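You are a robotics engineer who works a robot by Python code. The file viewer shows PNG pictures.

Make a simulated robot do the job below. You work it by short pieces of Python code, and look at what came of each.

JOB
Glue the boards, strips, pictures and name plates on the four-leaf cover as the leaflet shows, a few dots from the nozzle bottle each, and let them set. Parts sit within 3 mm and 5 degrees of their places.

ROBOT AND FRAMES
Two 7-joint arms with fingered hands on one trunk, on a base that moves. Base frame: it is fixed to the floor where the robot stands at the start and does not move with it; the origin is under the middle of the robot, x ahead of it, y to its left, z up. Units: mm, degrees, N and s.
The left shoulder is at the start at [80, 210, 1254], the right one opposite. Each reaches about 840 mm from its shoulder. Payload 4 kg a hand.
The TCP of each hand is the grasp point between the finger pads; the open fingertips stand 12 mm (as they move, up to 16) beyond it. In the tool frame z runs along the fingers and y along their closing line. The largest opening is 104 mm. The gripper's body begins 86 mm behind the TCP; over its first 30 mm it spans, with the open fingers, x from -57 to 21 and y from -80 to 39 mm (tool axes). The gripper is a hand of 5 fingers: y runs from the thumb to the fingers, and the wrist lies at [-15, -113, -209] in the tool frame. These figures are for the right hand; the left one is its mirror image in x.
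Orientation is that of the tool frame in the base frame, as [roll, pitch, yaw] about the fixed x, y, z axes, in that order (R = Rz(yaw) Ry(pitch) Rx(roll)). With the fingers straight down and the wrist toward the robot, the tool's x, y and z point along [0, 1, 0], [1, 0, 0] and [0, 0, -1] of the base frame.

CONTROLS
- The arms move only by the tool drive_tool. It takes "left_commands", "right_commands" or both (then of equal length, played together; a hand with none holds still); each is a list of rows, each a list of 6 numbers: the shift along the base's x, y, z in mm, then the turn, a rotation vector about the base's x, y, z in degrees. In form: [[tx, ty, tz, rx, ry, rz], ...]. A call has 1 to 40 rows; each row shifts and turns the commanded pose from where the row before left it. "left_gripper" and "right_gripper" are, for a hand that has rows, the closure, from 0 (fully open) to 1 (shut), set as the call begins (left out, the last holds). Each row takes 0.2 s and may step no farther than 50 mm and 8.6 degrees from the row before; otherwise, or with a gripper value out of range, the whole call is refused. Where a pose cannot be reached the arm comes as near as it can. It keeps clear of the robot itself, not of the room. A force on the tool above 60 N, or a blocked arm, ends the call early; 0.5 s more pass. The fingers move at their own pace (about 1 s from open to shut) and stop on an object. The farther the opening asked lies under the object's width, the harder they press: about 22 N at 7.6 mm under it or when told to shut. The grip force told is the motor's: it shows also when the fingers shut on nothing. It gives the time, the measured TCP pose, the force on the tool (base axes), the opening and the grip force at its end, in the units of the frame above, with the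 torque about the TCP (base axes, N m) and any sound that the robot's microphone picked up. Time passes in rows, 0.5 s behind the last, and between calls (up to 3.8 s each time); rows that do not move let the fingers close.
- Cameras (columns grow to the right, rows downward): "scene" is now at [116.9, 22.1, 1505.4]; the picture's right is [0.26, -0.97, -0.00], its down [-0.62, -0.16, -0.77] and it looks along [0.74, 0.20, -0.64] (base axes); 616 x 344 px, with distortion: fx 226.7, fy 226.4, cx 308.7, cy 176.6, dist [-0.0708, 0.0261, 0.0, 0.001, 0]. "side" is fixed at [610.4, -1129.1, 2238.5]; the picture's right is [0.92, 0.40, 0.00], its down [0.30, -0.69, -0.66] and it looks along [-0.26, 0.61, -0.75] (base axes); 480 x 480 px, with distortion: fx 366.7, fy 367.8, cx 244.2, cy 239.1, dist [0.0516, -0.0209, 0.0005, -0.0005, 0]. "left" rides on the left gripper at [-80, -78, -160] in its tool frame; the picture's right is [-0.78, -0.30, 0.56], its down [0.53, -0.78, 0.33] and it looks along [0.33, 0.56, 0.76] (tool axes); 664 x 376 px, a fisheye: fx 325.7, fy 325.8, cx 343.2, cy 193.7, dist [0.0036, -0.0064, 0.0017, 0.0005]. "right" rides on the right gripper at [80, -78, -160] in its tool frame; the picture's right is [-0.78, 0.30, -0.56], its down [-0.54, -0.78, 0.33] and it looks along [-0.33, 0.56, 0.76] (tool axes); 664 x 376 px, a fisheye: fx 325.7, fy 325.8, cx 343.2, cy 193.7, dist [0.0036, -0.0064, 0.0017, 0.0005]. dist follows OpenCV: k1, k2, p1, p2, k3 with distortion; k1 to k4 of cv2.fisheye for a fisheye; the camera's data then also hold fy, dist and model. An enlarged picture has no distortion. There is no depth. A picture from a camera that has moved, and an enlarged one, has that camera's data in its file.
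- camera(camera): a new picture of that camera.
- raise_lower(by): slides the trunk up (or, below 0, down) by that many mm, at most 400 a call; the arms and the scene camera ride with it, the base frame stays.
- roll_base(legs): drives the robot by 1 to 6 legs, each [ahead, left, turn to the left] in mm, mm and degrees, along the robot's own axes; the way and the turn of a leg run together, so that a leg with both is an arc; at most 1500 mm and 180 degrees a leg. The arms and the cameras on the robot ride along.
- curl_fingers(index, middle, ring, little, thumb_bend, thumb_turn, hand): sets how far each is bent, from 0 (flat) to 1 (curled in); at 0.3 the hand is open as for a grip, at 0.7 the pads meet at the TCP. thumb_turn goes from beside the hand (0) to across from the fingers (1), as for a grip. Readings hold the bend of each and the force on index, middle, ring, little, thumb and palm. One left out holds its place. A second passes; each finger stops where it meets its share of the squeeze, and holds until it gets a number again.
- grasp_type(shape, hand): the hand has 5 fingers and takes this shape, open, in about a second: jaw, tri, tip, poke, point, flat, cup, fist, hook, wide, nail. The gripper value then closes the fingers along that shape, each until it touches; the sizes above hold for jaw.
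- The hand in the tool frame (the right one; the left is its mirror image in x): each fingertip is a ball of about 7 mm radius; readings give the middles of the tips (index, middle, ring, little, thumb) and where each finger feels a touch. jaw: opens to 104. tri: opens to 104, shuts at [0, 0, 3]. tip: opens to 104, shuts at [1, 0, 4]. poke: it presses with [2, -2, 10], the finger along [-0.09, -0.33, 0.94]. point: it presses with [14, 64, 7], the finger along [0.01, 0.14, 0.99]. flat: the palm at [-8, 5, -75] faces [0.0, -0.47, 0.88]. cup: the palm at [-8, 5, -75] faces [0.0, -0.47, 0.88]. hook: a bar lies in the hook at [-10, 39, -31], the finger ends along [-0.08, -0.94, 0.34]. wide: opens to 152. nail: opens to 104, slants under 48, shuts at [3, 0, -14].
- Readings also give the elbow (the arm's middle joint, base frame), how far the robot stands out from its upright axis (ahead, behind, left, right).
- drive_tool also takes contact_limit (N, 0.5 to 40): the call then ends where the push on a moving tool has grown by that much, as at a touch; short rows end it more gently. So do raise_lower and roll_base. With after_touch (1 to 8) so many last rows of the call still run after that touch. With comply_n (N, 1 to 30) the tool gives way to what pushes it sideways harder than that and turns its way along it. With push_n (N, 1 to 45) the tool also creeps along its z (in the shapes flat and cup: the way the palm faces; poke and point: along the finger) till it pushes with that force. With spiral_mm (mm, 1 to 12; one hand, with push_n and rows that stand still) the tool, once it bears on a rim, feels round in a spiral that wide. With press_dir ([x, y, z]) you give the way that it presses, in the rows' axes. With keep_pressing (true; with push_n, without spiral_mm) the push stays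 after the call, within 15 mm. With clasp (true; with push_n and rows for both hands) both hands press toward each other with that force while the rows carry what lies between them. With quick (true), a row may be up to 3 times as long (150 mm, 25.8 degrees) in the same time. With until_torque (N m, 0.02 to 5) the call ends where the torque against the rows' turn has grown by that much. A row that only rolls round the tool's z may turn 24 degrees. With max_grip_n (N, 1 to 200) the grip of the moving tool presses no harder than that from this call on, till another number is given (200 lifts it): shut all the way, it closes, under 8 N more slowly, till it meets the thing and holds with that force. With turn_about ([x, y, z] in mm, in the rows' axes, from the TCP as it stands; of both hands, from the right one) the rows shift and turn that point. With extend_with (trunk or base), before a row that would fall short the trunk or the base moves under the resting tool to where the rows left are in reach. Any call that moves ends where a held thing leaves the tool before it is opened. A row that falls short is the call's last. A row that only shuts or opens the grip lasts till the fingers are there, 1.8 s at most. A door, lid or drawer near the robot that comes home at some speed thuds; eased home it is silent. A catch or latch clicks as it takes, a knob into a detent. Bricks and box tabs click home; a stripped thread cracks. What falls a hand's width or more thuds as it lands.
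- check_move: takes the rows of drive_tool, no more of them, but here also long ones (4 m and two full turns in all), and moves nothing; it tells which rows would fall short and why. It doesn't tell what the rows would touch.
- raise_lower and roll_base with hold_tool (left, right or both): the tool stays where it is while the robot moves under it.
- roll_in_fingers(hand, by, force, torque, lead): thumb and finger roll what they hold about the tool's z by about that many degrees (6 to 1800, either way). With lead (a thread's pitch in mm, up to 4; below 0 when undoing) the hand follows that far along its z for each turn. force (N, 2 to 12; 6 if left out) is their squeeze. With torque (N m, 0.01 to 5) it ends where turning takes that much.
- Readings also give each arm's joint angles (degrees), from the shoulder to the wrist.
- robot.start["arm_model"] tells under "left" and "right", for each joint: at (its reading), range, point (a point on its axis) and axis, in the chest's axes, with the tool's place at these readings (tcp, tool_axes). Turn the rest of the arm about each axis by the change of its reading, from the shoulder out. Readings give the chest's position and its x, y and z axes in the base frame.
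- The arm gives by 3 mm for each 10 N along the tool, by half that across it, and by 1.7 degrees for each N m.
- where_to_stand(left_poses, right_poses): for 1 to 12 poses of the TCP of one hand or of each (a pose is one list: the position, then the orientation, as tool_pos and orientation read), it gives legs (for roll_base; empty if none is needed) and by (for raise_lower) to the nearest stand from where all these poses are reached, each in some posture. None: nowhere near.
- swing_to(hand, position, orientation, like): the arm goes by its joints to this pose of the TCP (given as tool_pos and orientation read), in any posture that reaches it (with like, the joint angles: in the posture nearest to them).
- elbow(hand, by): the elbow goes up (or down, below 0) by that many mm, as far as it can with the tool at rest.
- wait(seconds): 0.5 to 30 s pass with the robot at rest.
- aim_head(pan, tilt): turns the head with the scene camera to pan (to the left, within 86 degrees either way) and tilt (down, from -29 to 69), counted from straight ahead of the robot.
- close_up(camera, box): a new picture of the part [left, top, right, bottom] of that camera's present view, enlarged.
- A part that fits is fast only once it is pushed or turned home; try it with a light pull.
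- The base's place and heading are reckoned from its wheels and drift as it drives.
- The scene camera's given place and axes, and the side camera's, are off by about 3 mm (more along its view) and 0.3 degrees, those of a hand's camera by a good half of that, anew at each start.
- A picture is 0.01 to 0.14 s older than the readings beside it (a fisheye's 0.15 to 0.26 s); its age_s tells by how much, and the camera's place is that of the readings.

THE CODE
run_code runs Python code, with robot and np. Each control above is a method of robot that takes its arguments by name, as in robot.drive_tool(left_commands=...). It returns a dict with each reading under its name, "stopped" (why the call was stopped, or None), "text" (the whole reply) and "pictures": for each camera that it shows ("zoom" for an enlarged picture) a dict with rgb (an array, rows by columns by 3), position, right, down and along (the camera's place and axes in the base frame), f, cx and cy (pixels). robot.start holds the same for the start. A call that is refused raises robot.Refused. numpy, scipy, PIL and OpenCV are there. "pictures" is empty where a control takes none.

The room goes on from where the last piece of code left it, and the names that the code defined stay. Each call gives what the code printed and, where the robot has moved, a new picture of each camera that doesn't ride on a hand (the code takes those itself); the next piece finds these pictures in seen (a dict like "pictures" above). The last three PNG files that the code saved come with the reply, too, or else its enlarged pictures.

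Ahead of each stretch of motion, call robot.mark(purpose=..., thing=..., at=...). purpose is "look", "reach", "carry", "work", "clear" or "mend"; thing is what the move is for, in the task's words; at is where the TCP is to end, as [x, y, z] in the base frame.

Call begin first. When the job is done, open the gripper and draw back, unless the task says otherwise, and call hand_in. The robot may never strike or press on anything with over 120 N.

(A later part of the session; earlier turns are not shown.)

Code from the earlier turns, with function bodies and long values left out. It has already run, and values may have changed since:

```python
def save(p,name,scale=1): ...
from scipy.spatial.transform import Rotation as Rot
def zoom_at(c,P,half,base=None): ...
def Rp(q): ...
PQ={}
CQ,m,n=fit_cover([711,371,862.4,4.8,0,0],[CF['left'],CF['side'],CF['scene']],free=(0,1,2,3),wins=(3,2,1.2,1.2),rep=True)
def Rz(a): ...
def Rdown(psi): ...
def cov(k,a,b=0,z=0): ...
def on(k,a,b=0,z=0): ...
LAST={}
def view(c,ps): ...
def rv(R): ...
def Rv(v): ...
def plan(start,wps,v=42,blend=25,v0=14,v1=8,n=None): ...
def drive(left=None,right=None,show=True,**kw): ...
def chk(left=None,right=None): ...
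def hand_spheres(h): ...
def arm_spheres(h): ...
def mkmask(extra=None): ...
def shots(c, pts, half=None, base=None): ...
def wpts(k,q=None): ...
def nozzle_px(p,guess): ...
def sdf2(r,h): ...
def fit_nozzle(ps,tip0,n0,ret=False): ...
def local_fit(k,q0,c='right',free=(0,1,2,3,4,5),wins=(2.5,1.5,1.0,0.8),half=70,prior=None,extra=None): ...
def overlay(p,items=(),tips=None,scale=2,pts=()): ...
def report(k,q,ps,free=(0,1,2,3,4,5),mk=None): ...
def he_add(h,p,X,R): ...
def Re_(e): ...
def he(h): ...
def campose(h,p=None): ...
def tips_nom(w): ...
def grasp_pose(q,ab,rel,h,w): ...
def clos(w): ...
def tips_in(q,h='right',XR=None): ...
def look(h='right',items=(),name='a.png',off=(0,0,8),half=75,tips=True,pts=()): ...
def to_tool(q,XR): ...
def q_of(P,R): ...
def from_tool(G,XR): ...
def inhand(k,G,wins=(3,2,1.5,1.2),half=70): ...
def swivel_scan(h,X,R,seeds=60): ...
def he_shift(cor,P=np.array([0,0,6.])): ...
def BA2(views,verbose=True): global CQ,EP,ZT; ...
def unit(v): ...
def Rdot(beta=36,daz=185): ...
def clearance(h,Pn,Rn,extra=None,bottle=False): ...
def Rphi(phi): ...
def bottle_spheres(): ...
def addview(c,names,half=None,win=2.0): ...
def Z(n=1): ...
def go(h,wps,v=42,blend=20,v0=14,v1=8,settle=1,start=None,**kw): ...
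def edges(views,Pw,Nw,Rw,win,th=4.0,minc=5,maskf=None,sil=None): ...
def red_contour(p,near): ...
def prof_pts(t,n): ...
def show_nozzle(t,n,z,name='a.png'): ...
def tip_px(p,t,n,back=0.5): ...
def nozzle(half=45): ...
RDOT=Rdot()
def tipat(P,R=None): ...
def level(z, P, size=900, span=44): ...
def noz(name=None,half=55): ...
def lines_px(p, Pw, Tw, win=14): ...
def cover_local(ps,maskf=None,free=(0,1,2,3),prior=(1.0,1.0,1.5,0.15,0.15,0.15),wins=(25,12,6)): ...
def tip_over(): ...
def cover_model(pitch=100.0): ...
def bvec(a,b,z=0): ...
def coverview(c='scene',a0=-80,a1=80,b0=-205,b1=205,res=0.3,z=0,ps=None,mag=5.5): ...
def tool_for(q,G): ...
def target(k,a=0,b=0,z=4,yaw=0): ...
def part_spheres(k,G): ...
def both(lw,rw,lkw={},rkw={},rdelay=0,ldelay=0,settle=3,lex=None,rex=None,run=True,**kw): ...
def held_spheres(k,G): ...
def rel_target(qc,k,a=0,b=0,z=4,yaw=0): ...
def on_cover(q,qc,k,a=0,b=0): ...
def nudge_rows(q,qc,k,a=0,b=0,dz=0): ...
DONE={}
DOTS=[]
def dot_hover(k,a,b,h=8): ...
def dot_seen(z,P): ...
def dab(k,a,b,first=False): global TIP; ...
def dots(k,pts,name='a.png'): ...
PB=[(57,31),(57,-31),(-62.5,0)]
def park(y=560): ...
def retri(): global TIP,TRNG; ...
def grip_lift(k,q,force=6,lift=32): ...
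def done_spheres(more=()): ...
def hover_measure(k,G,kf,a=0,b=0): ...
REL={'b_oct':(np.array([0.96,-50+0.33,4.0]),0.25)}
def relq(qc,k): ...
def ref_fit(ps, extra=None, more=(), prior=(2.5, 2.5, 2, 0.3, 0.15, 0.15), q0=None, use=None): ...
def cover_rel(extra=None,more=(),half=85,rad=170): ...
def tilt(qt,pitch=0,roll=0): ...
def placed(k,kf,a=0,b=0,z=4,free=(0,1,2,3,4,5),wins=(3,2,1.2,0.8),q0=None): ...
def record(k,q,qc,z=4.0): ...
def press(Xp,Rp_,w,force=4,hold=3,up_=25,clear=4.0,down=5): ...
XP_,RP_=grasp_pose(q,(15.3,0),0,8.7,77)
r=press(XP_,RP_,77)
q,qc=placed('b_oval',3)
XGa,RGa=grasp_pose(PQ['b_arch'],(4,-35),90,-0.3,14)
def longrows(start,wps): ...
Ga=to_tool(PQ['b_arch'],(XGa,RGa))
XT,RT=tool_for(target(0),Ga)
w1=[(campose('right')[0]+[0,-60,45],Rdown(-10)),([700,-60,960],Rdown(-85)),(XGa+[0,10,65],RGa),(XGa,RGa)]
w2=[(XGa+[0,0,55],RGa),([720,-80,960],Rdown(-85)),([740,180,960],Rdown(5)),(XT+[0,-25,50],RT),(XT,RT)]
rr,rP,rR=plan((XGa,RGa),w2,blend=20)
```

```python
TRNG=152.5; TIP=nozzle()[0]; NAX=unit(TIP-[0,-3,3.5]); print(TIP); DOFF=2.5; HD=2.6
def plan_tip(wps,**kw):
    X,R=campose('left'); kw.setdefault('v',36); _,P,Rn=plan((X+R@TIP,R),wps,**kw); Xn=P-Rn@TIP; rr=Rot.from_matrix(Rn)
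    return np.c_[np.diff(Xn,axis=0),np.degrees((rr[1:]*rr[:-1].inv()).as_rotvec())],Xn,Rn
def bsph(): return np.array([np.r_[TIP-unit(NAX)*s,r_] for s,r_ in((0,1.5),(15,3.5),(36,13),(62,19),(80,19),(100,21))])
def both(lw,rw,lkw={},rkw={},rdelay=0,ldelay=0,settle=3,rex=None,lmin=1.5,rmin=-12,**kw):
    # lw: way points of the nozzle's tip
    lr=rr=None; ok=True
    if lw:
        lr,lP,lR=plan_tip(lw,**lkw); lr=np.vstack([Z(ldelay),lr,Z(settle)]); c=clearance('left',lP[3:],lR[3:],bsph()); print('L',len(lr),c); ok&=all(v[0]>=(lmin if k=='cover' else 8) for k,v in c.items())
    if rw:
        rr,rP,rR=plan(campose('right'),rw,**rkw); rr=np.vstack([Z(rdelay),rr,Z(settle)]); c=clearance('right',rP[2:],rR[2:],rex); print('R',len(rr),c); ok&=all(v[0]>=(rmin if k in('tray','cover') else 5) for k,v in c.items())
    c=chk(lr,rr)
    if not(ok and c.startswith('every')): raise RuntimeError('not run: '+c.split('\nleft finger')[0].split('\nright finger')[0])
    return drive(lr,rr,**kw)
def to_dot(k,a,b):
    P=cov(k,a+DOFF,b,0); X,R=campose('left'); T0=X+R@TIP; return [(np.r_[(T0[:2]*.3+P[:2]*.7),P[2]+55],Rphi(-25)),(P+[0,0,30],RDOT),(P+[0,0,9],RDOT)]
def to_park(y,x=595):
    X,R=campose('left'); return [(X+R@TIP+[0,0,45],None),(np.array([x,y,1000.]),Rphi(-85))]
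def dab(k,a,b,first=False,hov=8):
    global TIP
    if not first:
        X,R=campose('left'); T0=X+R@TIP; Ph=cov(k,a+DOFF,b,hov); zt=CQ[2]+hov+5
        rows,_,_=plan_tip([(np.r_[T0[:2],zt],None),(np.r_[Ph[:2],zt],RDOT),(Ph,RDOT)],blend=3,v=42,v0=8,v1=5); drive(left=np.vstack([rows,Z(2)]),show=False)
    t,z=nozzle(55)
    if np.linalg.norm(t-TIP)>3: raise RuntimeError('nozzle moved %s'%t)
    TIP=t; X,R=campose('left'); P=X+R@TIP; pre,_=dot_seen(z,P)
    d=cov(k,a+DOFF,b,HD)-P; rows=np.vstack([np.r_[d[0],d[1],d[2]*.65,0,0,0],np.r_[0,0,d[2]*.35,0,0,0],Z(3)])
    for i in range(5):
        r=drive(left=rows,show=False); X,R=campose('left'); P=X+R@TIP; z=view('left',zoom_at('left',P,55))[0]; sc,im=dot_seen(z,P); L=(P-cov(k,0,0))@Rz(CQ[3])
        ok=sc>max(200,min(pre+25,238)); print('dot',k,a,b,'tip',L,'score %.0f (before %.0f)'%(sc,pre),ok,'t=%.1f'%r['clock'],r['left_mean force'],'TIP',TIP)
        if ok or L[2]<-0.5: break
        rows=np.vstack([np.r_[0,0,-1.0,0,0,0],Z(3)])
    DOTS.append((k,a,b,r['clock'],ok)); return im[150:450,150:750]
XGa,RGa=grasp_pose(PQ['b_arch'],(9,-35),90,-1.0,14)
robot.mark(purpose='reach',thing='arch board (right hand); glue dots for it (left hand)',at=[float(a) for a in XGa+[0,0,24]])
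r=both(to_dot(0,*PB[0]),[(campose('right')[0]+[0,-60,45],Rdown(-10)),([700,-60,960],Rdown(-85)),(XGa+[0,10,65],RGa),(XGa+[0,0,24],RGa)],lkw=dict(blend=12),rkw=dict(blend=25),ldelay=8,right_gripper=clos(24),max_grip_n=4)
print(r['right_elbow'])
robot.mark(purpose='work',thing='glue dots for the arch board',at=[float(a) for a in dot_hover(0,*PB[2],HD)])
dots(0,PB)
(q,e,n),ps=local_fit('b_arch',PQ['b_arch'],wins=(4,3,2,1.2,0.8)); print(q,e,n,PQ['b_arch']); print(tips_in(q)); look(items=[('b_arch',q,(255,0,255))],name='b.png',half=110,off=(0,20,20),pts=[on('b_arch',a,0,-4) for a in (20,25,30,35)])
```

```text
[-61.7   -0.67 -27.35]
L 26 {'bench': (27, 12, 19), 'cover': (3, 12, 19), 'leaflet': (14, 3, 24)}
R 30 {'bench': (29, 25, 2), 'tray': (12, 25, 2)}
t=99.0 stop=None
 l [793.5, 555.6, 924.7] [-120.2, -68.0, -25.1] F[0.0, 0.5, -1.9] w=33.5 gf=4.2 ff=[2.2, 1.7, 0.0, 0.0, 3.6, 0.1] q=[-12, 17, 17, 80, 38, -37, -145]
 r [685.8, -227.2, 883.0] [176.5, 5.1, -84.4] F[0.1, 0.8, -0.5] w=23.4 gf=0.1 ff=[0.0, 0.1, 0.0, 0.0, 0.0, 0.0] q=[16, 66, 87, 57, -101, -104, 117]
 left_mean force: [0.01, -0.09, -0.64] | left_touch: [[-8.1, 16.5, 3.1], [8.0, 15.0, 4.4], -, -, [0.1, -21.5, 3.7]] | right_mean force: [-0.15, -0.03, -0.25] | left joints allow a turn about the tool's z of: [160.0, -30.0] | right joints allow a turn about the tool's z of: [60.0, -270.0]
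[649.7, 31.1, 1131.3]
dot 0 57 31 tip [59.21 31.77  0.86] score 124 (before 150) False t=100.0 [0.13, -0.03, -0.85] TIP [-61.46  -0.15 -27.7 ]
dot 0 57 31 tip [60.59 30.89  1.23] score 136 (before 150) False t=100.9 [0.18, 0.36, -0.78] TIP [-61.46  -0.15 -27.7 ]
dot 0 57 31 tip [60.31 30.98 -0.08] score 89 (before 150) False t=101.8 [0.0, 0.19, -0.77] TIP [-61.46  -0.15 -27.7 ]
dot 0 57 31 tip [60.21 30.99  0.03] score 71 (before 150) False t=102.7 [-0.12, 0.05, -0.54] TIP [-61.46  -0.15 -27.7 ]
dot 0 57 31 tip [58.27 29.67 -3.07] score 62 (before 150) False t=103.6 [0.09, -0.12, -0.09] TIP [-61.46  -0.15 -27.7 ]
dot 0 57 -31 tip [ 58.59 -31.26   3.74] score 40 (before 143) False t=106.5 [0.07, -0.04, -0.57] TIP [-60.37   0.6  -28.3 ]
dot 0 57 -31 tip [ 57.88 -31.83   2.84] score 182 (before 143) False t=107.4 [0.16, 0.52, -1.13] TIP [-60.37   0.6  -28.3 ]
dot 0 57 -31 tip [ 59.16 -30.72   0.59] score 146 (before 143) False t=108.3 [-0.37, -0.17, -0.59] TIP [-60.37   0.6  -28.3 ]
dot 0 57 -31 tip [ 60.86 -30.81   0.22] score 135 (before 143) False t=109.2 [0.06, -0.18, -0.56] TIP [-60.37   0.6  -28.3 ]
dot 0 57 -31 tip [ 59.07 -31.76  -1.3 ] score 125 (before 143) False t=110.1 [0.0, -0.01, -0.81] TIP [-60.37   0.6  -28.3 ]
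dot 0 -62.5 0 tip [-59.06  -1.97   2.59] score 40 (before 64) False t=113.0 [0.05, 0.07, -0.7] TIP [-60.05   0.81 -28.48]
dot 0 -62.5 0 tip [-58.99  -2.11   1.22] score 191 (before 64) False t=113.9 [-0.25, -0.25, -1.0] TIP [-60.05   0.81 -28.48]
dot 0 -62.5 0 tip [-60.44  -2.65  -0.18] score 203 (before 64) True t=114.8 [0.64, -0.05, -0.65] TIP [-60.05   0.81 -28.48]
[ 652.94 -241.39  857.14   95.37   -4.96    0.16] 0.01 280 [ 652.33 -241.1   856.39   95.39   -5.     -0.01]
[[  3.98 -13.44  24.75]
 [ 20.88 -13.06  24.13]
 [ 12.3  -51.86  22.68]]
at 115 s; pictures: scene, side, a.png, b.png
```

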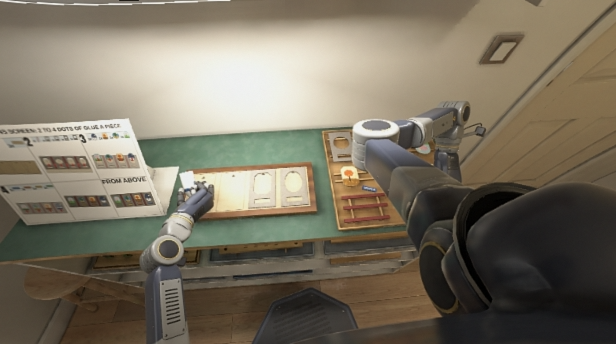

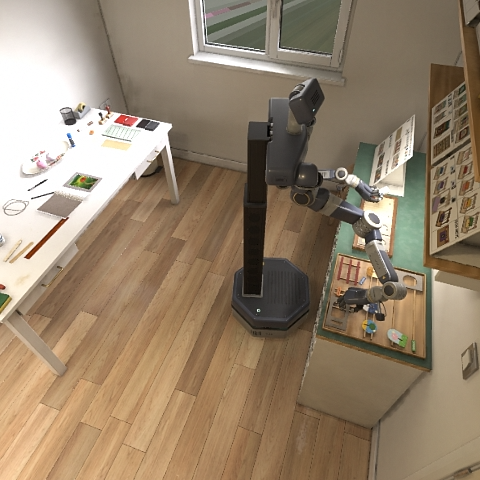

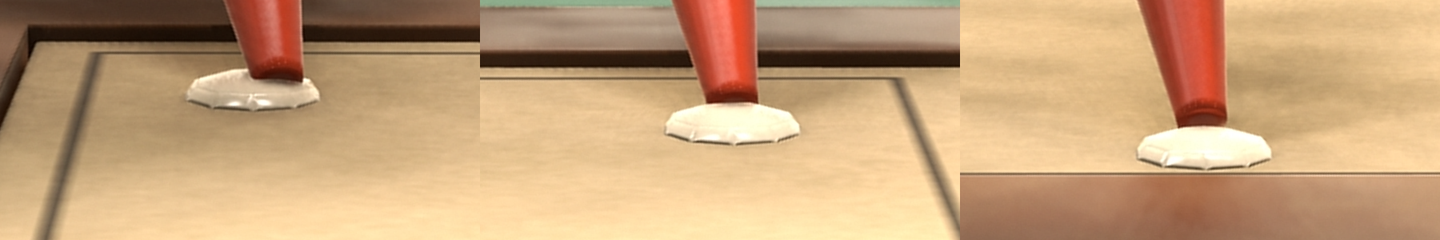

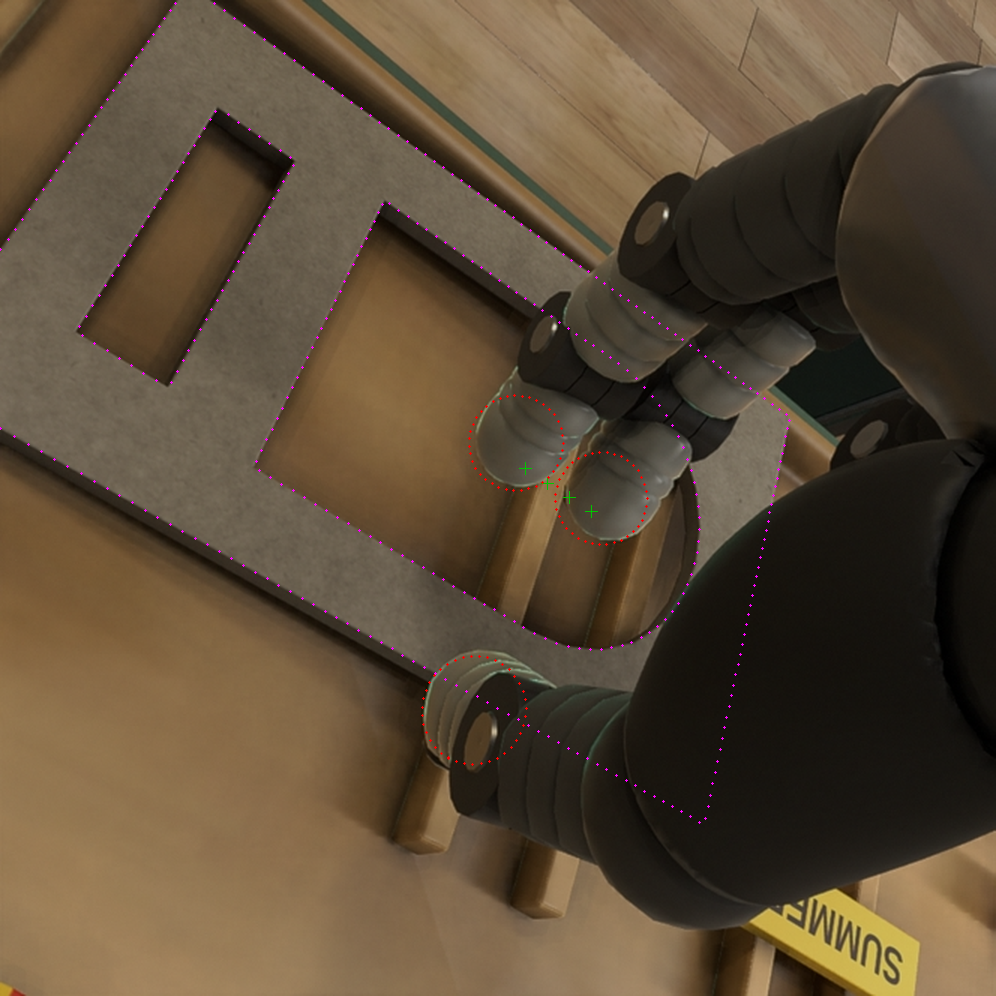

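```python
XGa,RGa=grasp_pose(q,(5.5,-35),90,-0.9,14)
robot.mark(purpose='reach',thing='arch board',at=[float(a) for a in XGa])
r=both(to_park(590,545),[(XGa+[0,0,11],RGa),(XGa,RGa)],lkw=dict(blend=14),rkw=dict(v=5,blend=4,v1=2),rmin=-16)
(q1,e,n),ps=local_fit('b_arch',q,wins=(3,2,1.2,0.8)); print(q1,e,n); print(tips_in(q1),r.get('right_touch'))
save(coverview('scene',b0=0,b1=205,res=0.2),'a.png'); retri()
```

```text
L 19 {'leaflet': (22, 3, 24)}
R 9 {'bench': (5, 4, 2), 'tray': (-9, 4, 2)}
t=118.7 stop=None
 l [567.2, 653.5, 992.3] [148.1, -13.2, 84.5] F[1.0, -0.4, -0.2] w=33.5 gf=3.8 ff=[1.9, 1.5, 0.0, 0.0, 3.8, 0.0] q=[9, 15, 43, 106, 54, -87, -75]
 r [686.6, -233.6, 859.5] [176.3, 4.7, -84.9] F[-0.1, -0.1, -0.3] w=23.4 gf=0.1 ff=[0.1, 0.0, 0.0, 0.1, 0.0, 0.0] q=[18, 64, 87, 53, -100, -103, 120]
 left_mean force: [-0.32, -0.14, -0.67] | left_touch: [[-7.7, 15.7, 3.2], [8.0, 14.8, 4.2], -, -, [-0.4, -21.5, 2.5]] | right_mean force: [-0.13, -0.26, 0.39] | left joints allow a turn about the tool's z of: [190.0, -310.0] | right joints allow a turn about the tool's z of: [50.0, -210.0]
[ 653.27 -241.92  856.96   95.49   -4.86    0.01] 0.01 210
[[ -3.32 -14.61   1.74]
 [ 13.58 -14.39   1.03]
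 [  4.61 -53.1   -0.55]] None
retri [-60.13  -1.19 -32.36] 148.17366523108595 [0.1, 0.1] was [-60.05   0.81 -28.48] 152.5
at 119 s; pictures: scene, side, a.png
```

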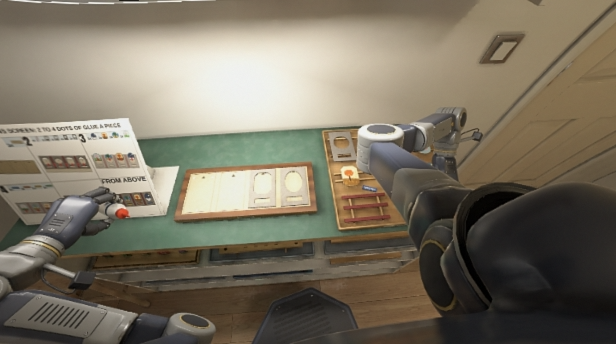

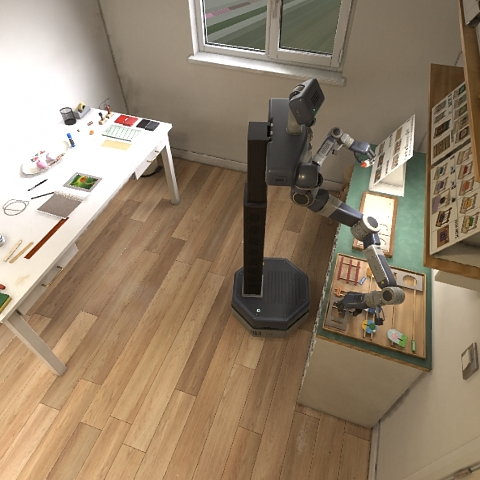

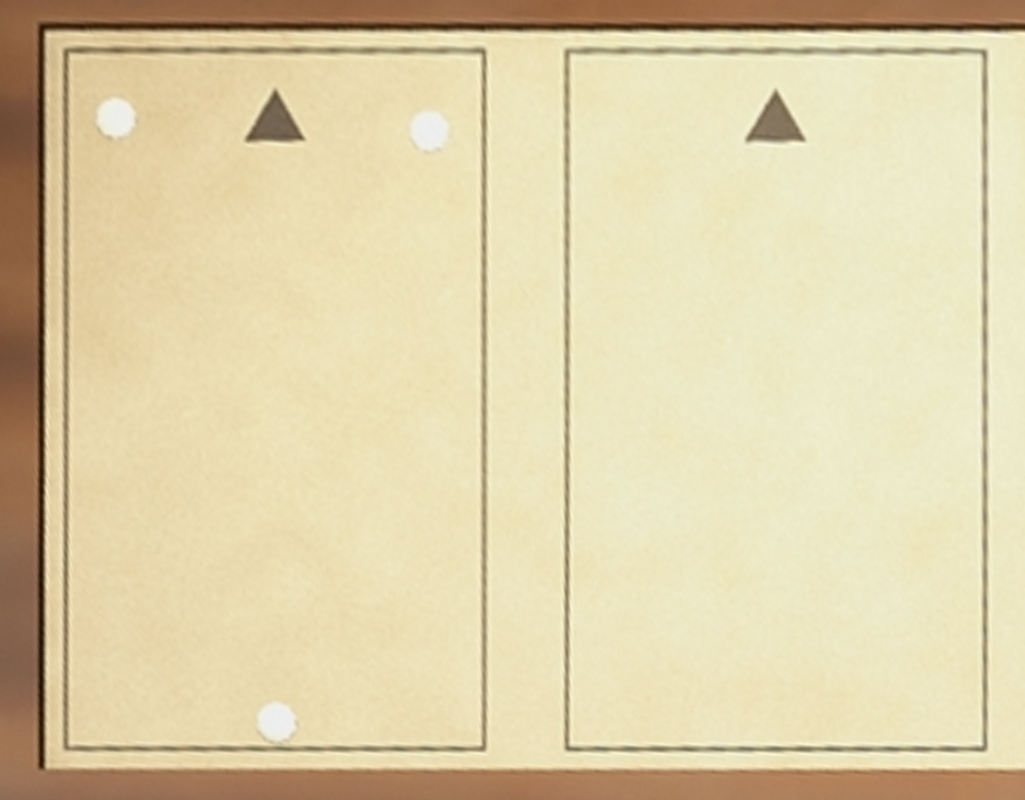

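```python
print(LAST['right_fingertips']); X,R=campose('right'); print(((tips_nom(23.4)@R.T+X)-q1[:3])@Rp(q1))
tp=np.array(LAST['right_fingertips'])[[0,1,4]]*.5+tips_nom(23.4)*.5; hh=(((tp@R.T+X)-q1[:3])@Rp(q1))[:,2]; hf=hh[:2].mean(); print(hh)
ang=np.degrees((hf+1.2-(hh[2]+0.5))/38); piv=X+R@tp[2]; dR=Rv(R[:,0]*ang); Xn=piv+dR@(X-piv)+[0,0,-(hh[2]+0.5)]; Rn=dR@R; print(ang,tips_in(q1,XR=(Xn,Rn)))
r=go('right',[(Xn,Rn)],v=10,settle=3,contact_limit=2,show=False); print(r['stopped'],r.get('right_touch'),r['right_fingertips'])
(q1,e,n),ps=local_fit('b_arch',q1,wins=(3,2,1.2,0.8)); print(tips_in(q1))
G,q2=grip_lift('b_arch',q1,force=8); look(items=[('b_arch',q2,(255,0,255))],half=100,off=(0,10,5))
```

```text
[[8.6, 19.1, 3.5], [-8.3, 19.4, 4.2], [-25.3, -6.4, -55.5], [-36.0, -8.1, -62.4], [0.4, -19.4, 3.3]]
[[ -3.52 -15.35   0.79]
 [ 14.28 -15.48   0.76]
 [  5.11 -53.25   0.14]]
[ 1.26  0.89 -0.21]
2.994560370897939 [[ -3.34 -14.56  -0.57]
 [ 13.56 -14.37  -1.29]
 [  4.59 -53.12  -0.85]]
None None [[8.6, 19.1, 3.5], [-8.3, 19.4, 4.2], [-25.3, -6.4, -55.5], [-36.0, -8.1, -62.4], [0.4, -19.4, 3.3]]
[[ -3.47 -15.02   0.06]
 [ 13.43 -14.76  -0.63]
 [  4.62 -53.55  -0.22]]
grip 121.8 8.5 [3.3, 4.5, 0.0, 0.0, 7.8, 0.0] [[8.1, 5.8, 4.3], [-7.6, 6.4, 4.3], None, None, [0.5, -7.7, 3.4]] [0.11, -0.18, 0.26]
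b_arch gripped [ 654.55 -240.29  856.35   94.07   -4.97   -0.  ] 0.01 232
[[ -3.72 -22.83  -1.41]
 [ 13.16 -21.66  -1.56]
 [  4.91 -46.46  -0.76]]
at 122 s; pictures: scene, side, a.png
```

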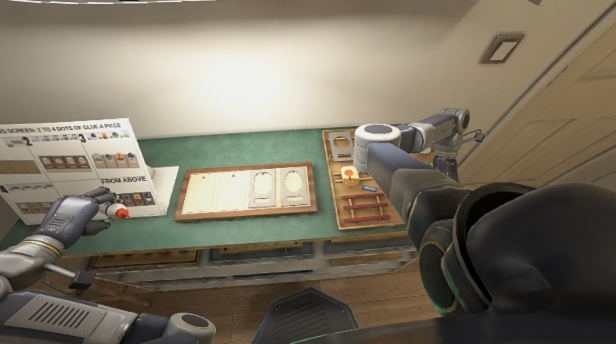

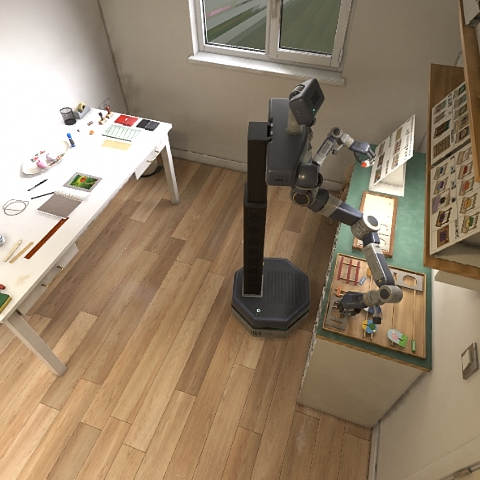

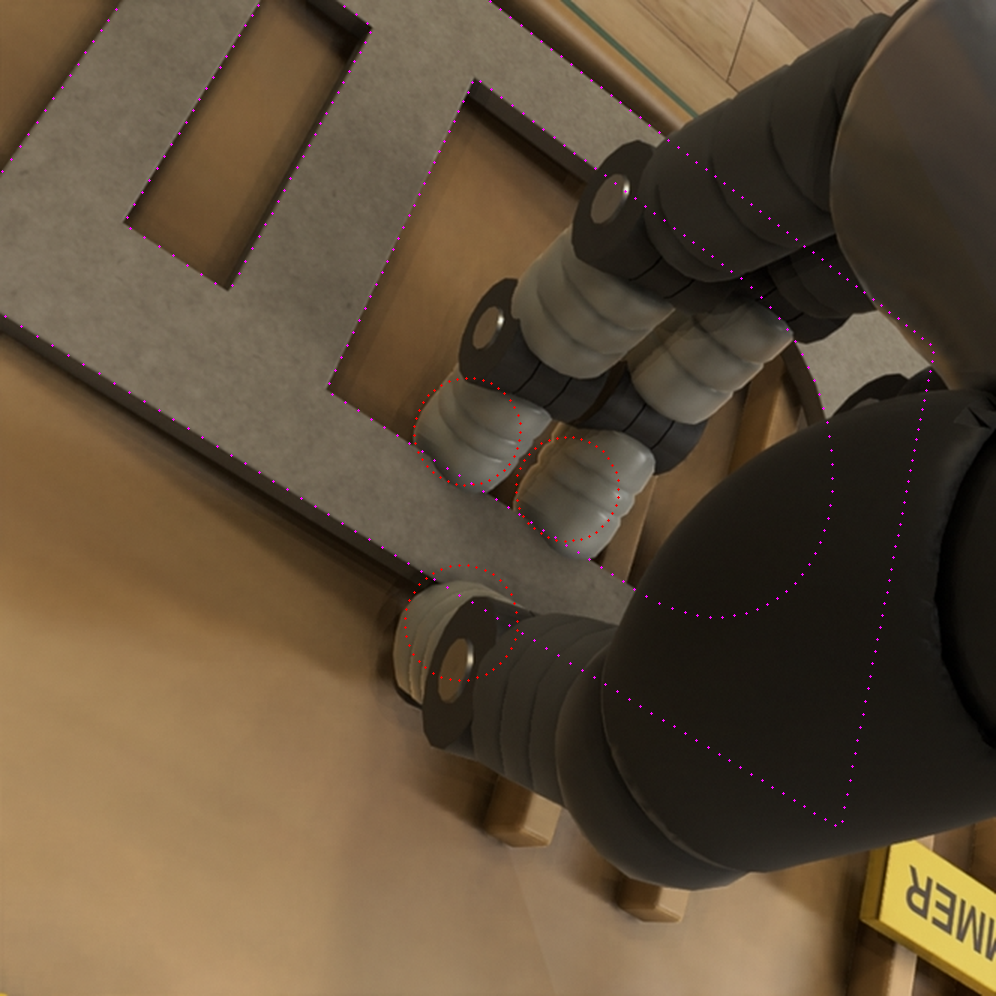

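```python
XT,RT=tool_for(target(0),G)
robot.mark(purpose='carry',thing='arch board',at=[float(a) for a in XT+[0,0,7]])
r=drive(right=np.array([[0,0,z,0,0,0] for z in (3,7,10,6,2,0,0)],float))
G2,q=inhand('b_arch',G,wins=(5,3.5,2,1.2,0.8)); print(tips_in(q)[:,2])
if r['stopped'] is None and np.linalg.norm(rv(G2[1]@G[1].T))<9 and tips_in(q)[:,2].max()<1.2:
    G=G2; XT,RT=tool_for(target(0),G); XR_,RR_=campose('right')
    r=both(None,[(XR_+[0,10,35],RR_),([720,-80,950],Rdown(-85)),([740,180,950],Rdown(5)),(XT+[0,-20,50],RT),(XT+[0,0,15],RT)],rkw=dict(blend=16,v=45,v0=8),rex=part_spheres('b_arch',G),settle=0)
    r=drive(right=Z(1),show=False)
    G,q,qc=hover_measure('b_arch',G,0)
look(items=[('b_arch',q,(255,0,255))],half=130,off=(0,30,5))
```

```text
t=123.3 stop=None
 l [567.4, 653.4, 992.2] [148.1, -13.3, 84.6] F[-0.2, -1.1, -0.4] w=33.5 gf=3.7 ff=[1.9, 1.5, 0.1, 0.0, 3.8, 0.1] q=[9, 15, 43, 106, 54, -87, -75]
 r [688.3, -232.6, 886.2] [179.2, 4.7, -84.6] F[0.7, 0.7, -0.1] w=8.5 gf=8.2 ff=[3.3, 4.5, 0.0, 0.0, 7.8, 0.1] q=[16, 67, 87, 59, -100, -103, 116]
 left_mean force: [0.06, -0.01, -0.63] | left_touch: [[-8.3, 15.7, 3.2], [7.4, 14.7, 3.9], -, -, [-0.1, -21.3, 2.7]] | right_mean force: [0.15, 0.46, -0.22] | right_touch: [[8.7, 5.7, 4.1], [-8.0, 5.7, 4.4], -, -, [-0.2, -8.0, 3.6]] | right joints allow a turn about the tool's z of: [60.0, -200.0]
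b_arch in hand [ 653.42 -241.43  883.01   94.06   -5.01   -1.18] 0.02 229 shift [0.09 0.15 0.96] turn [ 1.2  -0.02 -0.04]
[-0.9  -0.29 -0.78]
R 37 {'bench': (29, 35, 2), 'cover': (5, 35, 2)}
t=131.9 stop=None
 l [567.9, 655.2, 990.6] [148.1, -13.2, 84.3] F[-0.3, 0.0, -1.4] w=33.5 gf=4.4 ff=[1.9, 1.4, 0.0, 0.0, 3.8, 0.0] q=[9, 15, 43, 106, 54, -87, -75]
 r [700.1, 483.2, 882.3] [178.3, -0.5, -174.3] F[-0.6, -0.3, 0.1] w=8.5 gf=9.0 ff=[4.3, 3.7, 0.0, 0.0, 8.0, 0.0] q=[-49, 59, 62, 47, -12, -74, -74]
 left_touch: [[-8.1, 16.2, 3.3], [8.3, 14.9, 4.7], -, -, [0.4, -21.3, 3.0]] | right_touch: [[9.5, 6.5, 3.9], [-9.3, 6.0, 4.7], -, -, [-0.1, -6.0, 3.1]] | right joints allow a turn about the tool's z of: [130.0, -30.0]
b_arch in hand [691.85 516.61 878.4    3.51   0.71  -1.57] 0.02 229 shift [-0.42 -0.11  0.75] turn [1.31 0.61 0.95]
cover [-0.72 -1.68  0.95  0.04 -0.06 -0.02] 0.012 (241, 1) off [ 0.76  2.4  16.46] [-1.54  0.79 -1.19]
[-1.31 -1.83 -0.26]
at 132 s; pictures: scene, side, a.png
```

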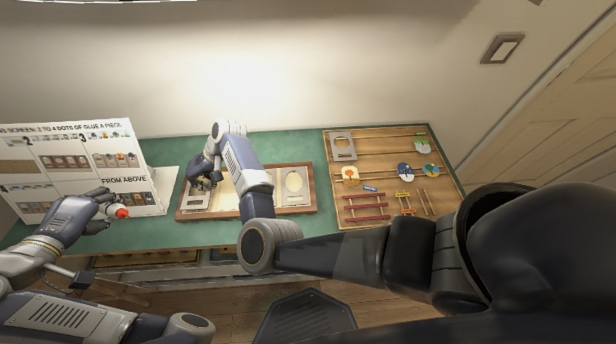

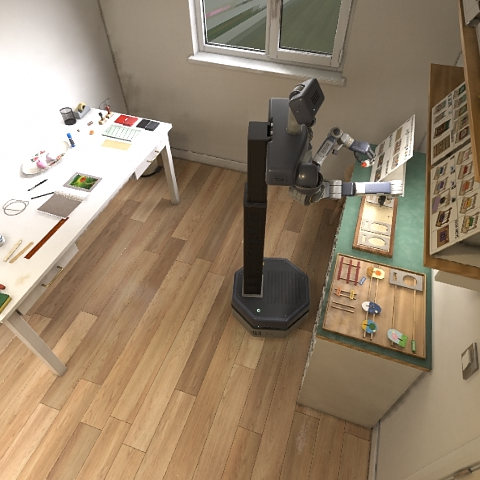

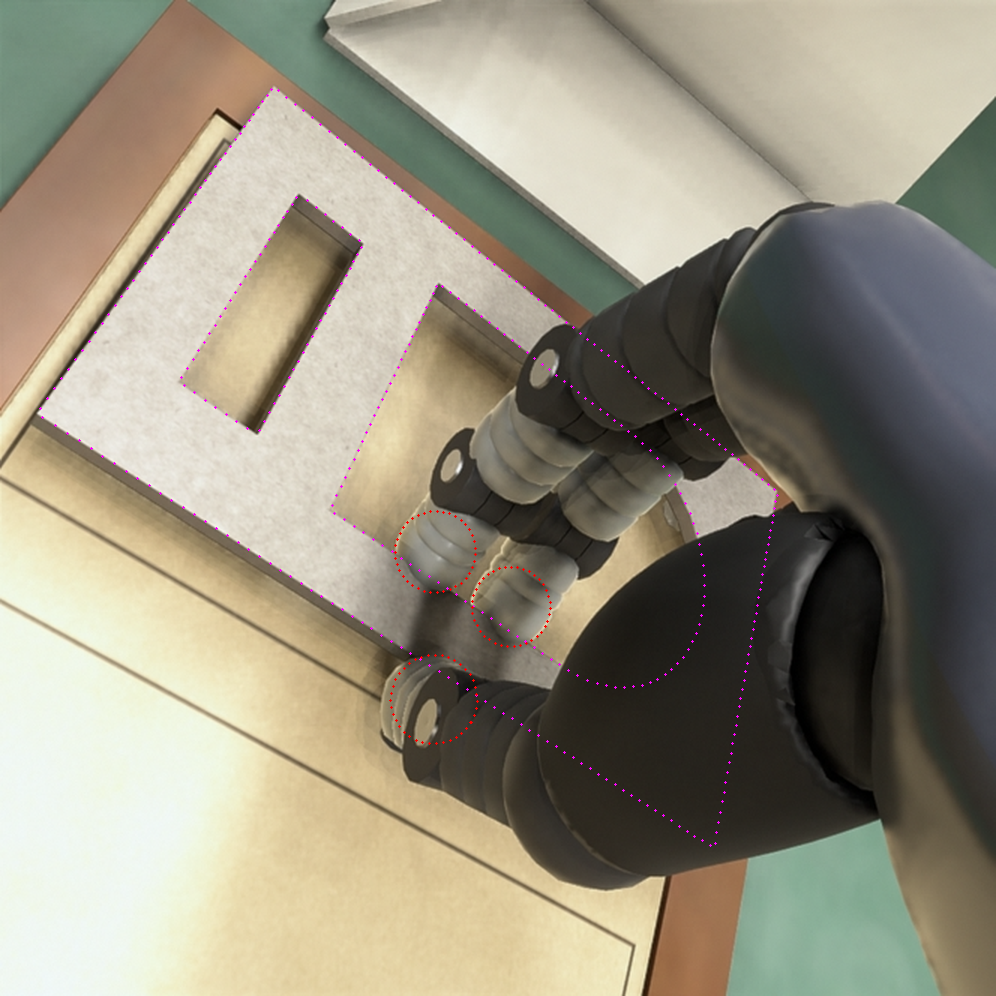

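```python
SERVO=[]
def step_to(k,G,q,qc,kf,a=0,b=0,z=9,pitch=0,roll=0,yaw=0,comp=0.5,n=None,limit=2,keep_tilt=False):
    d0,r0=on_cover(q,qc,kf,a,b); qt=tilt(rel_target(qc,kf,a,b,z,yaw),pitch,roll)
    if keep_tilt: qt=tilt(rel_target(qc,kf,a,b,z,yaw),r0[1],r0[0])
    X,R=campose('right'); XT,RT=tool_for(qt,G); d=XT-X; L=np.linalg.norm(d[:2]); dp=qt[:2]-q[:2]; Lp=np.linalg.norm(dp)
    if Lp>1e-6: d[:2]-=dp/Lp*min(comp,Lp*.45)
    rr=rv(RT@R.T); n=n or int(max(2,np.ceil(np.linalg.norm(d)/2.5),np.ceil(np.linalg.norm(rr)/2)))
    r=drive(right=np.vstack([np.tile(np.r_[d,rr]/n,(n,1)),Z(3)]),show=False,**({'contact_limit':limit} if limit else {}))
    if r['stopped']: print(r['stopped']); r=drive(right=Z(2),show=False)
    X2,R2=campose('right'); SERVO.append((d,rr,X2-X,rv(R2@R.T))); print('cmd',d,rr,'got',X2-X,rv(R2@R.T),'F',r['right_mean force'],'t=%.1f'%r['clock'])
    return hover_measure(k,G,kf,a,b)
G,q,qc=step_to('b_arch',G,q,qc,0,z=9.4,roll=-2)
d,rr=on_cover(q,qc,0)
if np.hypot(*d[:2])>1.2 or abs(rr[2])>0.8: G,q,qc=step_to('b_arch',G,q,qc,0,z=9.4,keep_tilt=True); d,rr=on_cover(q,qc,0)
if np.hypot(*d[:2])<1.3 and abs(rr[2])<1:
    r=drive(right=Z(4),right_gripper=clos(22),show=False); print(r['clock'],r['right_grip_width']); q,qc=placed('b_arch',0)
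look(items=[('b_arch',q,(255,0,255))],half=130,off=(0,30,5))
```

```text
cmd [ 0.21 -1.78 -6.72] [-0.4  -0.8   1.21] got [ 0.67 -1.47 -6.29] [-0.22 -1.17  1.23] F [0.2, 0.16, 0.13] t=133.6
b_arch in hand [691.76 514.59 872.34   4.94  -0.36  -1.97] 0.02 185 shift [ 0.16 -0.34 -0.52] turn [ 0.09  0.09 -0.19]
cover [-0.19 -1.39  0.62  0.03 -0.02  0.05] 0.006 (184, 0) off [-0.09  0.16 10.53] [-2.01 -0.34  0.22]
[-1.85 -2.35 -0.82]
135.4 21.8
cover [-0.27 -1.37  0.54  0.04 -0.03  0.01] 0.008 (159, 0) | b_arch 0.04 198 off [-0.25 -0.26  3.88] [1.15 1.25 1.27]
at 135 s; pictures: scene, side, a.png
```

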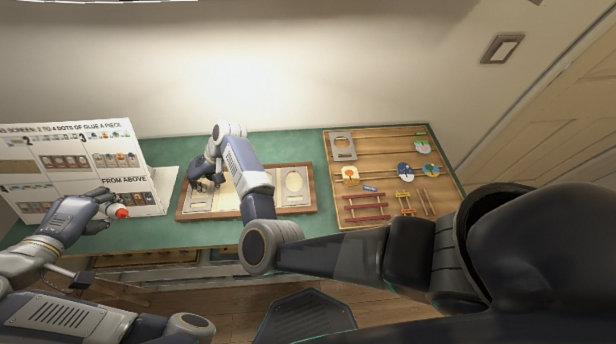

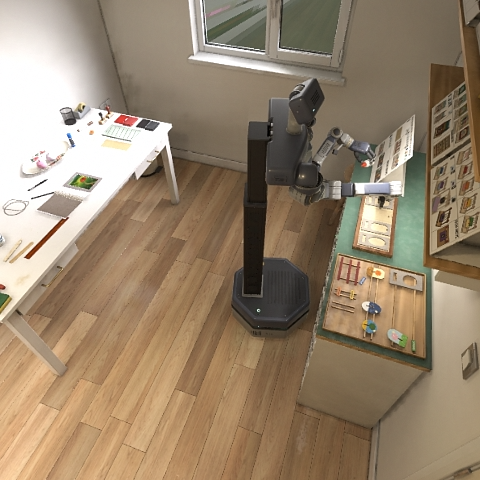

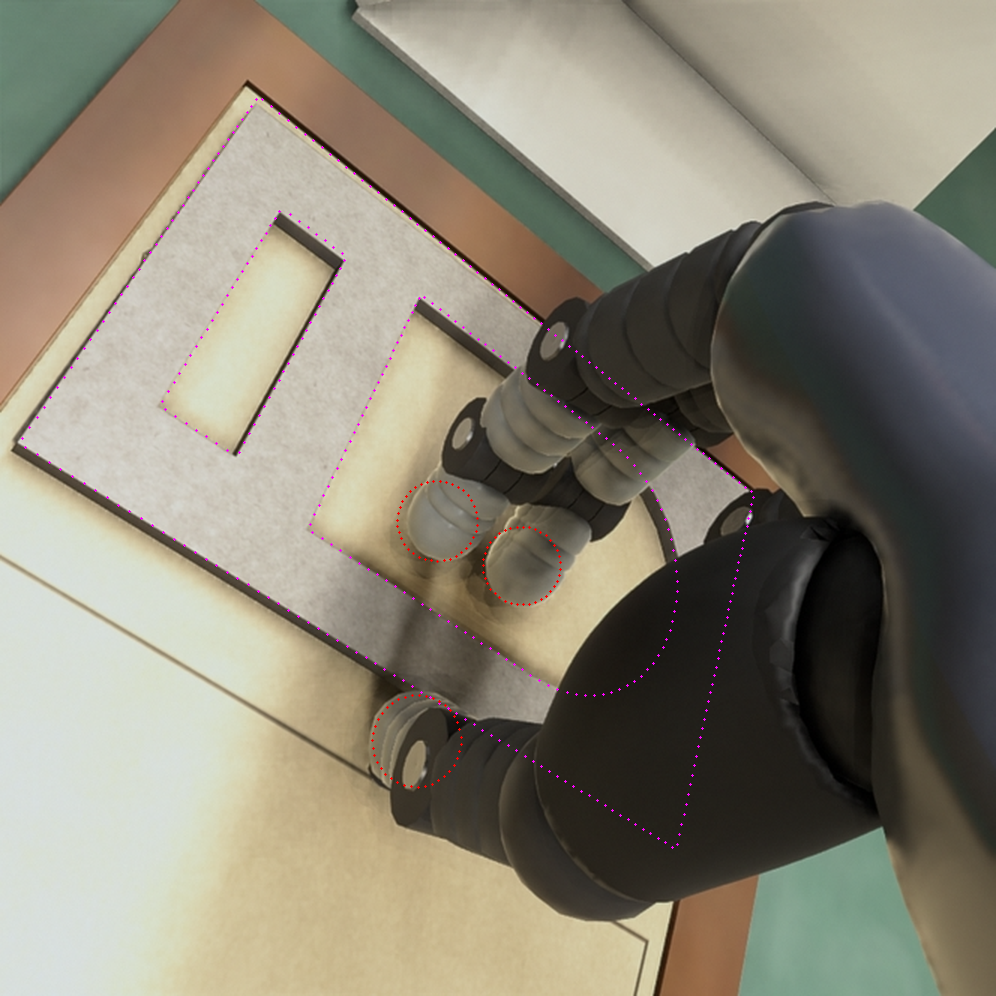

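```python
q,qc=placed('b_arch',0,free=(0,1,3),wins=(1.5,1.0,0.7,0.5)); record('b_arch',q,qc)
XP_,RP_=grasp_pose(q,(8,0),90,8.7,50)
robot.mark(purpose='work',thing='arch board, pressed onto its glue',at=[float(a) for a in XP_])
r=press(XP_,RP_,50,down=6)
ps=view('scene',shots('scene',wpts('cover')[::3])); save(coverview(ps=ps),'a.png')
```

```text
cover [-0.27 -1.37  0.54  0.04 -0.03  0.01] 0.008 (160, 0) | b_arch 0.05 200 off [-0.09 -0.57  4.  ] [0.   0.   0.83]
press 140.0 None ['a touch in row 5; it went on from row 7'] [698.7, 516.3, 903.1] 49.6
at 140 s; pictures: scene, side, a.png
```

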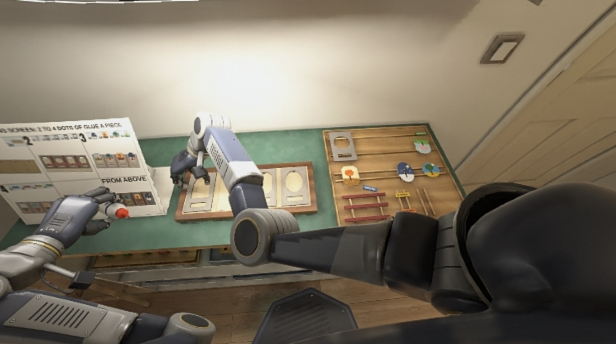

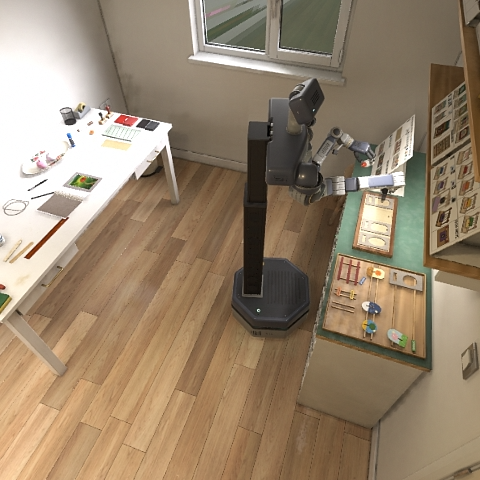

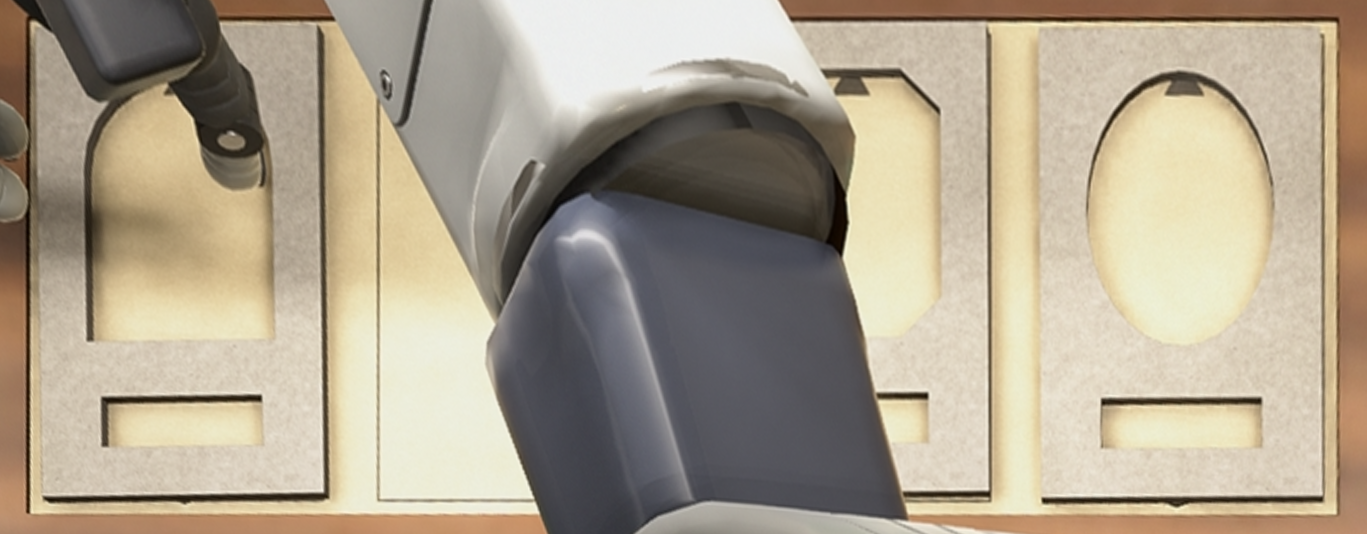

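```python
def dot_seen(z,P):
    im=level(z,P).astype(float); best=-9
    for r0 in range(315,390,8):
        for c0 in (425,450,475):
            c=im[r0-6:r0+6,c0-30:c0+30].reshape(-1,3).mean(0); sd=np.vstack([im[r0-6:r0+6,c0-150:c0-115].reshape(-1,3),im[r0-6:r0+6,c0+115:c0+150].reshape(-1,3)]); s_=np.median(sd,0)
            if c[1]>120: best=max(best,c[2]/c[0]-s_[2]/s_[0])
    return best,im.astype(np.uint8)
HD=1.7; DOFF=2.5
def dab(k,a,b,first=False,hov=8):
    global TIP
    if not first:
        X,R=campose('left'); T0=X+R@TIP; Ph=cov(k,a+DOFF,b,hov); zt=CQ[2]+hov+5
        rows,_,_=plan_tip([(np.r_[T0[:2],zt],None),(np.r_[Ph[:2],zt],RDOT),(Ph,RDOT)],blend=3,v=42,v0=8,v1=5); drive(left=np.vstack([rows,Z(2)]),show=False)
    t,z=nozzle(55)
    if np.linalg.norm(t-TIP)>3: raise RuntimeError('nozzle moved %s'%t)
    TIP=t; X,R=campose('left'); P=X+R@TIP; pre,_=dot_seen(z,P)
    d=cov(k,a+DOFF,b,HD)-P; rows=np.vstack([np.r_[d[0],d[1],d[2]*.65,0,0,0],np.r_[0,0,d[2]*.35,0,0,0],Z(3)])
    for i in range(3):
        r=drive(left=rows,show=False); X,R=campose('left'); P=X+R@TIP; z=view('left',zoom_at('left',P,55))[0]; sc,im=dot_seen(z,P); L=(P-cov(k,0,0))@Rz(CQ[3])
        ok=sc>0.11; print('dot',k,a,b,'tip',L,'score %.2f (before %.2f)'%(sc,pre),ok,'t=%.1f'%r['clock'],r['left_mean force'],'TIP',TIP)
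        if ok or L[2]<0.6: break
        rows=np.vstack([np.r_[0,0,-max(1.0,L[2]-1.2),0,0,0],Z(3)])
    DOTS.append((k,a,b,r['clock'],ok)); return im[150:450,150:750]
XGr,RGr=grasp_pose(PQ['b_round'],(-41.5,0),0,-0.3,57); XR_,RR_=campose('right')
robot.mark(purpose='reach',thing='board with the round window (right hand); glue dots for it (left hand)',at=[float(a) for a in XGr+[0,0,22]])
r=both(to_dot(1,*PB[0]),[(XR_+[15,-90,45],Rdown(85)),(XGr+[-15,30,65],RGr),(XGr+[0,0,22],RGr)],lkw=dict(blend=12),rkw=dict(blend=25),ldelay=6,right_gripper=clos(66),max_grip_n=4)
robot.mark(purpose='work',thing='glue dots for the board with the round window',at=[float(a) for a in dot_hover(1,*PB[2],HD)])
dots(1,PB)
(q,e,n),ps=local_fit('b_round',PQ['b_round'],wins=(4,3,2,1.2,0.8)); print(q,e,n,PQ['b_round']); print(tips_in(q))
```

```text
L 24 {'bench': (27, 12, 19), 'cover': (3, 12, 19), 'leaflet': (-6, 3, 24)}
R 19 {'bench': (29, 14, 2), 'tray': (12, 14, 2)}
Traceback (most recent call last):
  File "code79", line 27, in <module>
    r=both(to_dot(1,*PB[0]),[(XR_+[15,-90,45],Rdown(85)),(XGr+[-15,30,65],RGr),(XGr+[0,0,22],RGr)],lkw=dict(blend=12),rkw=dict(blend=25),ldelay=6,right_gripper=clos(66),max_grip_n=4)
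  File "code73", line 15, in both
    if not(ok and c.startswith('every')): raise RuntimeError('not run: '+c.split('\nleft finger')[0].split('\nright finger')[0])
                                          ^^^^^^^^^^^^^^^^^^^^^^^^^^^^^^^^^^^^^^^^^^^^^^^^^^^^^^^^^^^^^^^^^^^^^^^^^^^^^^^^^^^^^^
RuntimeError: not run: every row is in reach
at 140 s; pictures: scene, side
```

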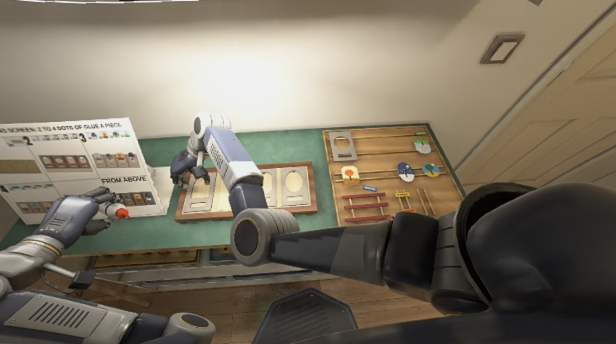

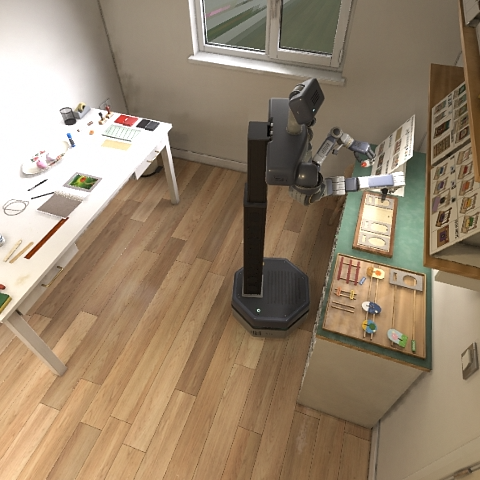

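```python
def to_dot(k,a,b,hov=9):
    P=cov(k,a+DOFF,b,0); X,R=campose('left'); T0=X+R@TIP; w=[]
    if T0[1]>520: w.append((np.array([T0[0]+35,min(T0[1]-70,max(P[1],470)),P[2]+100]),Rphi(-60))); T0=w[-1][0]
    return w+[(np.r_[(T0[:2]*.3+P[:2]*.7),P[2]+55],Rphi(-25)),(P+[0,0,30],RDOT),(P+[0,0,hov],RDOT)]
robot.mark(purpose='reach',thing='board with the round window (right hand); glue dots for it (left hand)',at=[float(a) for a in XGr+[0,0,22]])
r=both(to_dot(1,*PB[0]),[(XR_+[15,-90,45],Rdown(85)),(XGr+[-15,30,65],RGr),(XGr+[0,0,22],RGr)],lkw=dict(blend=14),rkw=dict(blend=25),ldelay=7,right_gripper=clos(66),max_grip_n=4)
robot.mark(purpose='work',thing='glue dots for the board with the round window',at=[float(a) for a in dot_hover(1,*PB[2],HD)])
dots(1,PB)
(q,e,n),ps=local_fit('b_round',PQ['b_round'],wins=(4,3,2,1.2,0.8)); print(q,e,n,PQ['b_round']); print(tips_in(q))
```

```text
L 25 {'bench': (27, 12, 19), 'cover': (3, 12, 19)}
R 19 {'bench': (29, 14, 2), 'tray': (12, 14, 2)}
t=145.7 stop=None
 l [805.1, 458.6, 920.6] [-119.6, -68.1, -25.8] F[-0.2, 0.2, -0.5] w=31.1 gf=4.1 ff=[2.8, 1.2, 0.0, 0.1, 3.8, 0.0] q=[-21, 14, 8, 82, 15, -27, -117]
 r [850.9, 40.9, 883.9] [178.4, -0.1, 95.2] F[0.1, 0.4, -0.5] w=65.8 gf=0.1 ff=[0.0, 0.0, 0.1, 0.0, 0.1, 0.0] q=[-35, 46, 82, 92, -22, -66, -40]
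 left_mean force: [0.1, -0.06, -0.73] | left_touch: [[-7.8, 16.3, 2.7], [7.8, 15.2, 5.5], -, -, [-0.2, -20.7, 3.5]] | right_mean force: [0.18, -0.09, 0.02] | left joints allow a turn about the tool's z of: [180.0, -20.0] | right joints allow a turn about the tool's z of: [170.0, -160.0]
Traceback (most recent call last):
  File "code80", line 9, in <module>
    dots(1,PB)
    ~~~~^^^^^^
  File "code64", line 25, in dots
    ims=[dab(k,a,b,first=(i==0)) for i,(a,b) in enumerate(pts)]; save(np.hstack(ims),name,0.8)
         ~~~^^^^^^^^^^^^^^^^^^^^
  File "code79", line 16, in dab
    if np.linalg.norm(t-TIP)>3: raise RuntimeError('nozzle moved %s'%t)
                                ^^^^^^^^^^^^^^^^^^^^^^^^^^^^^^^^^^^^^^^
RuntimeError: nozzle moved [-54.69   0.78 -34.55]
at 146 s; pictures: scene, side, 1108_zoom.png
```

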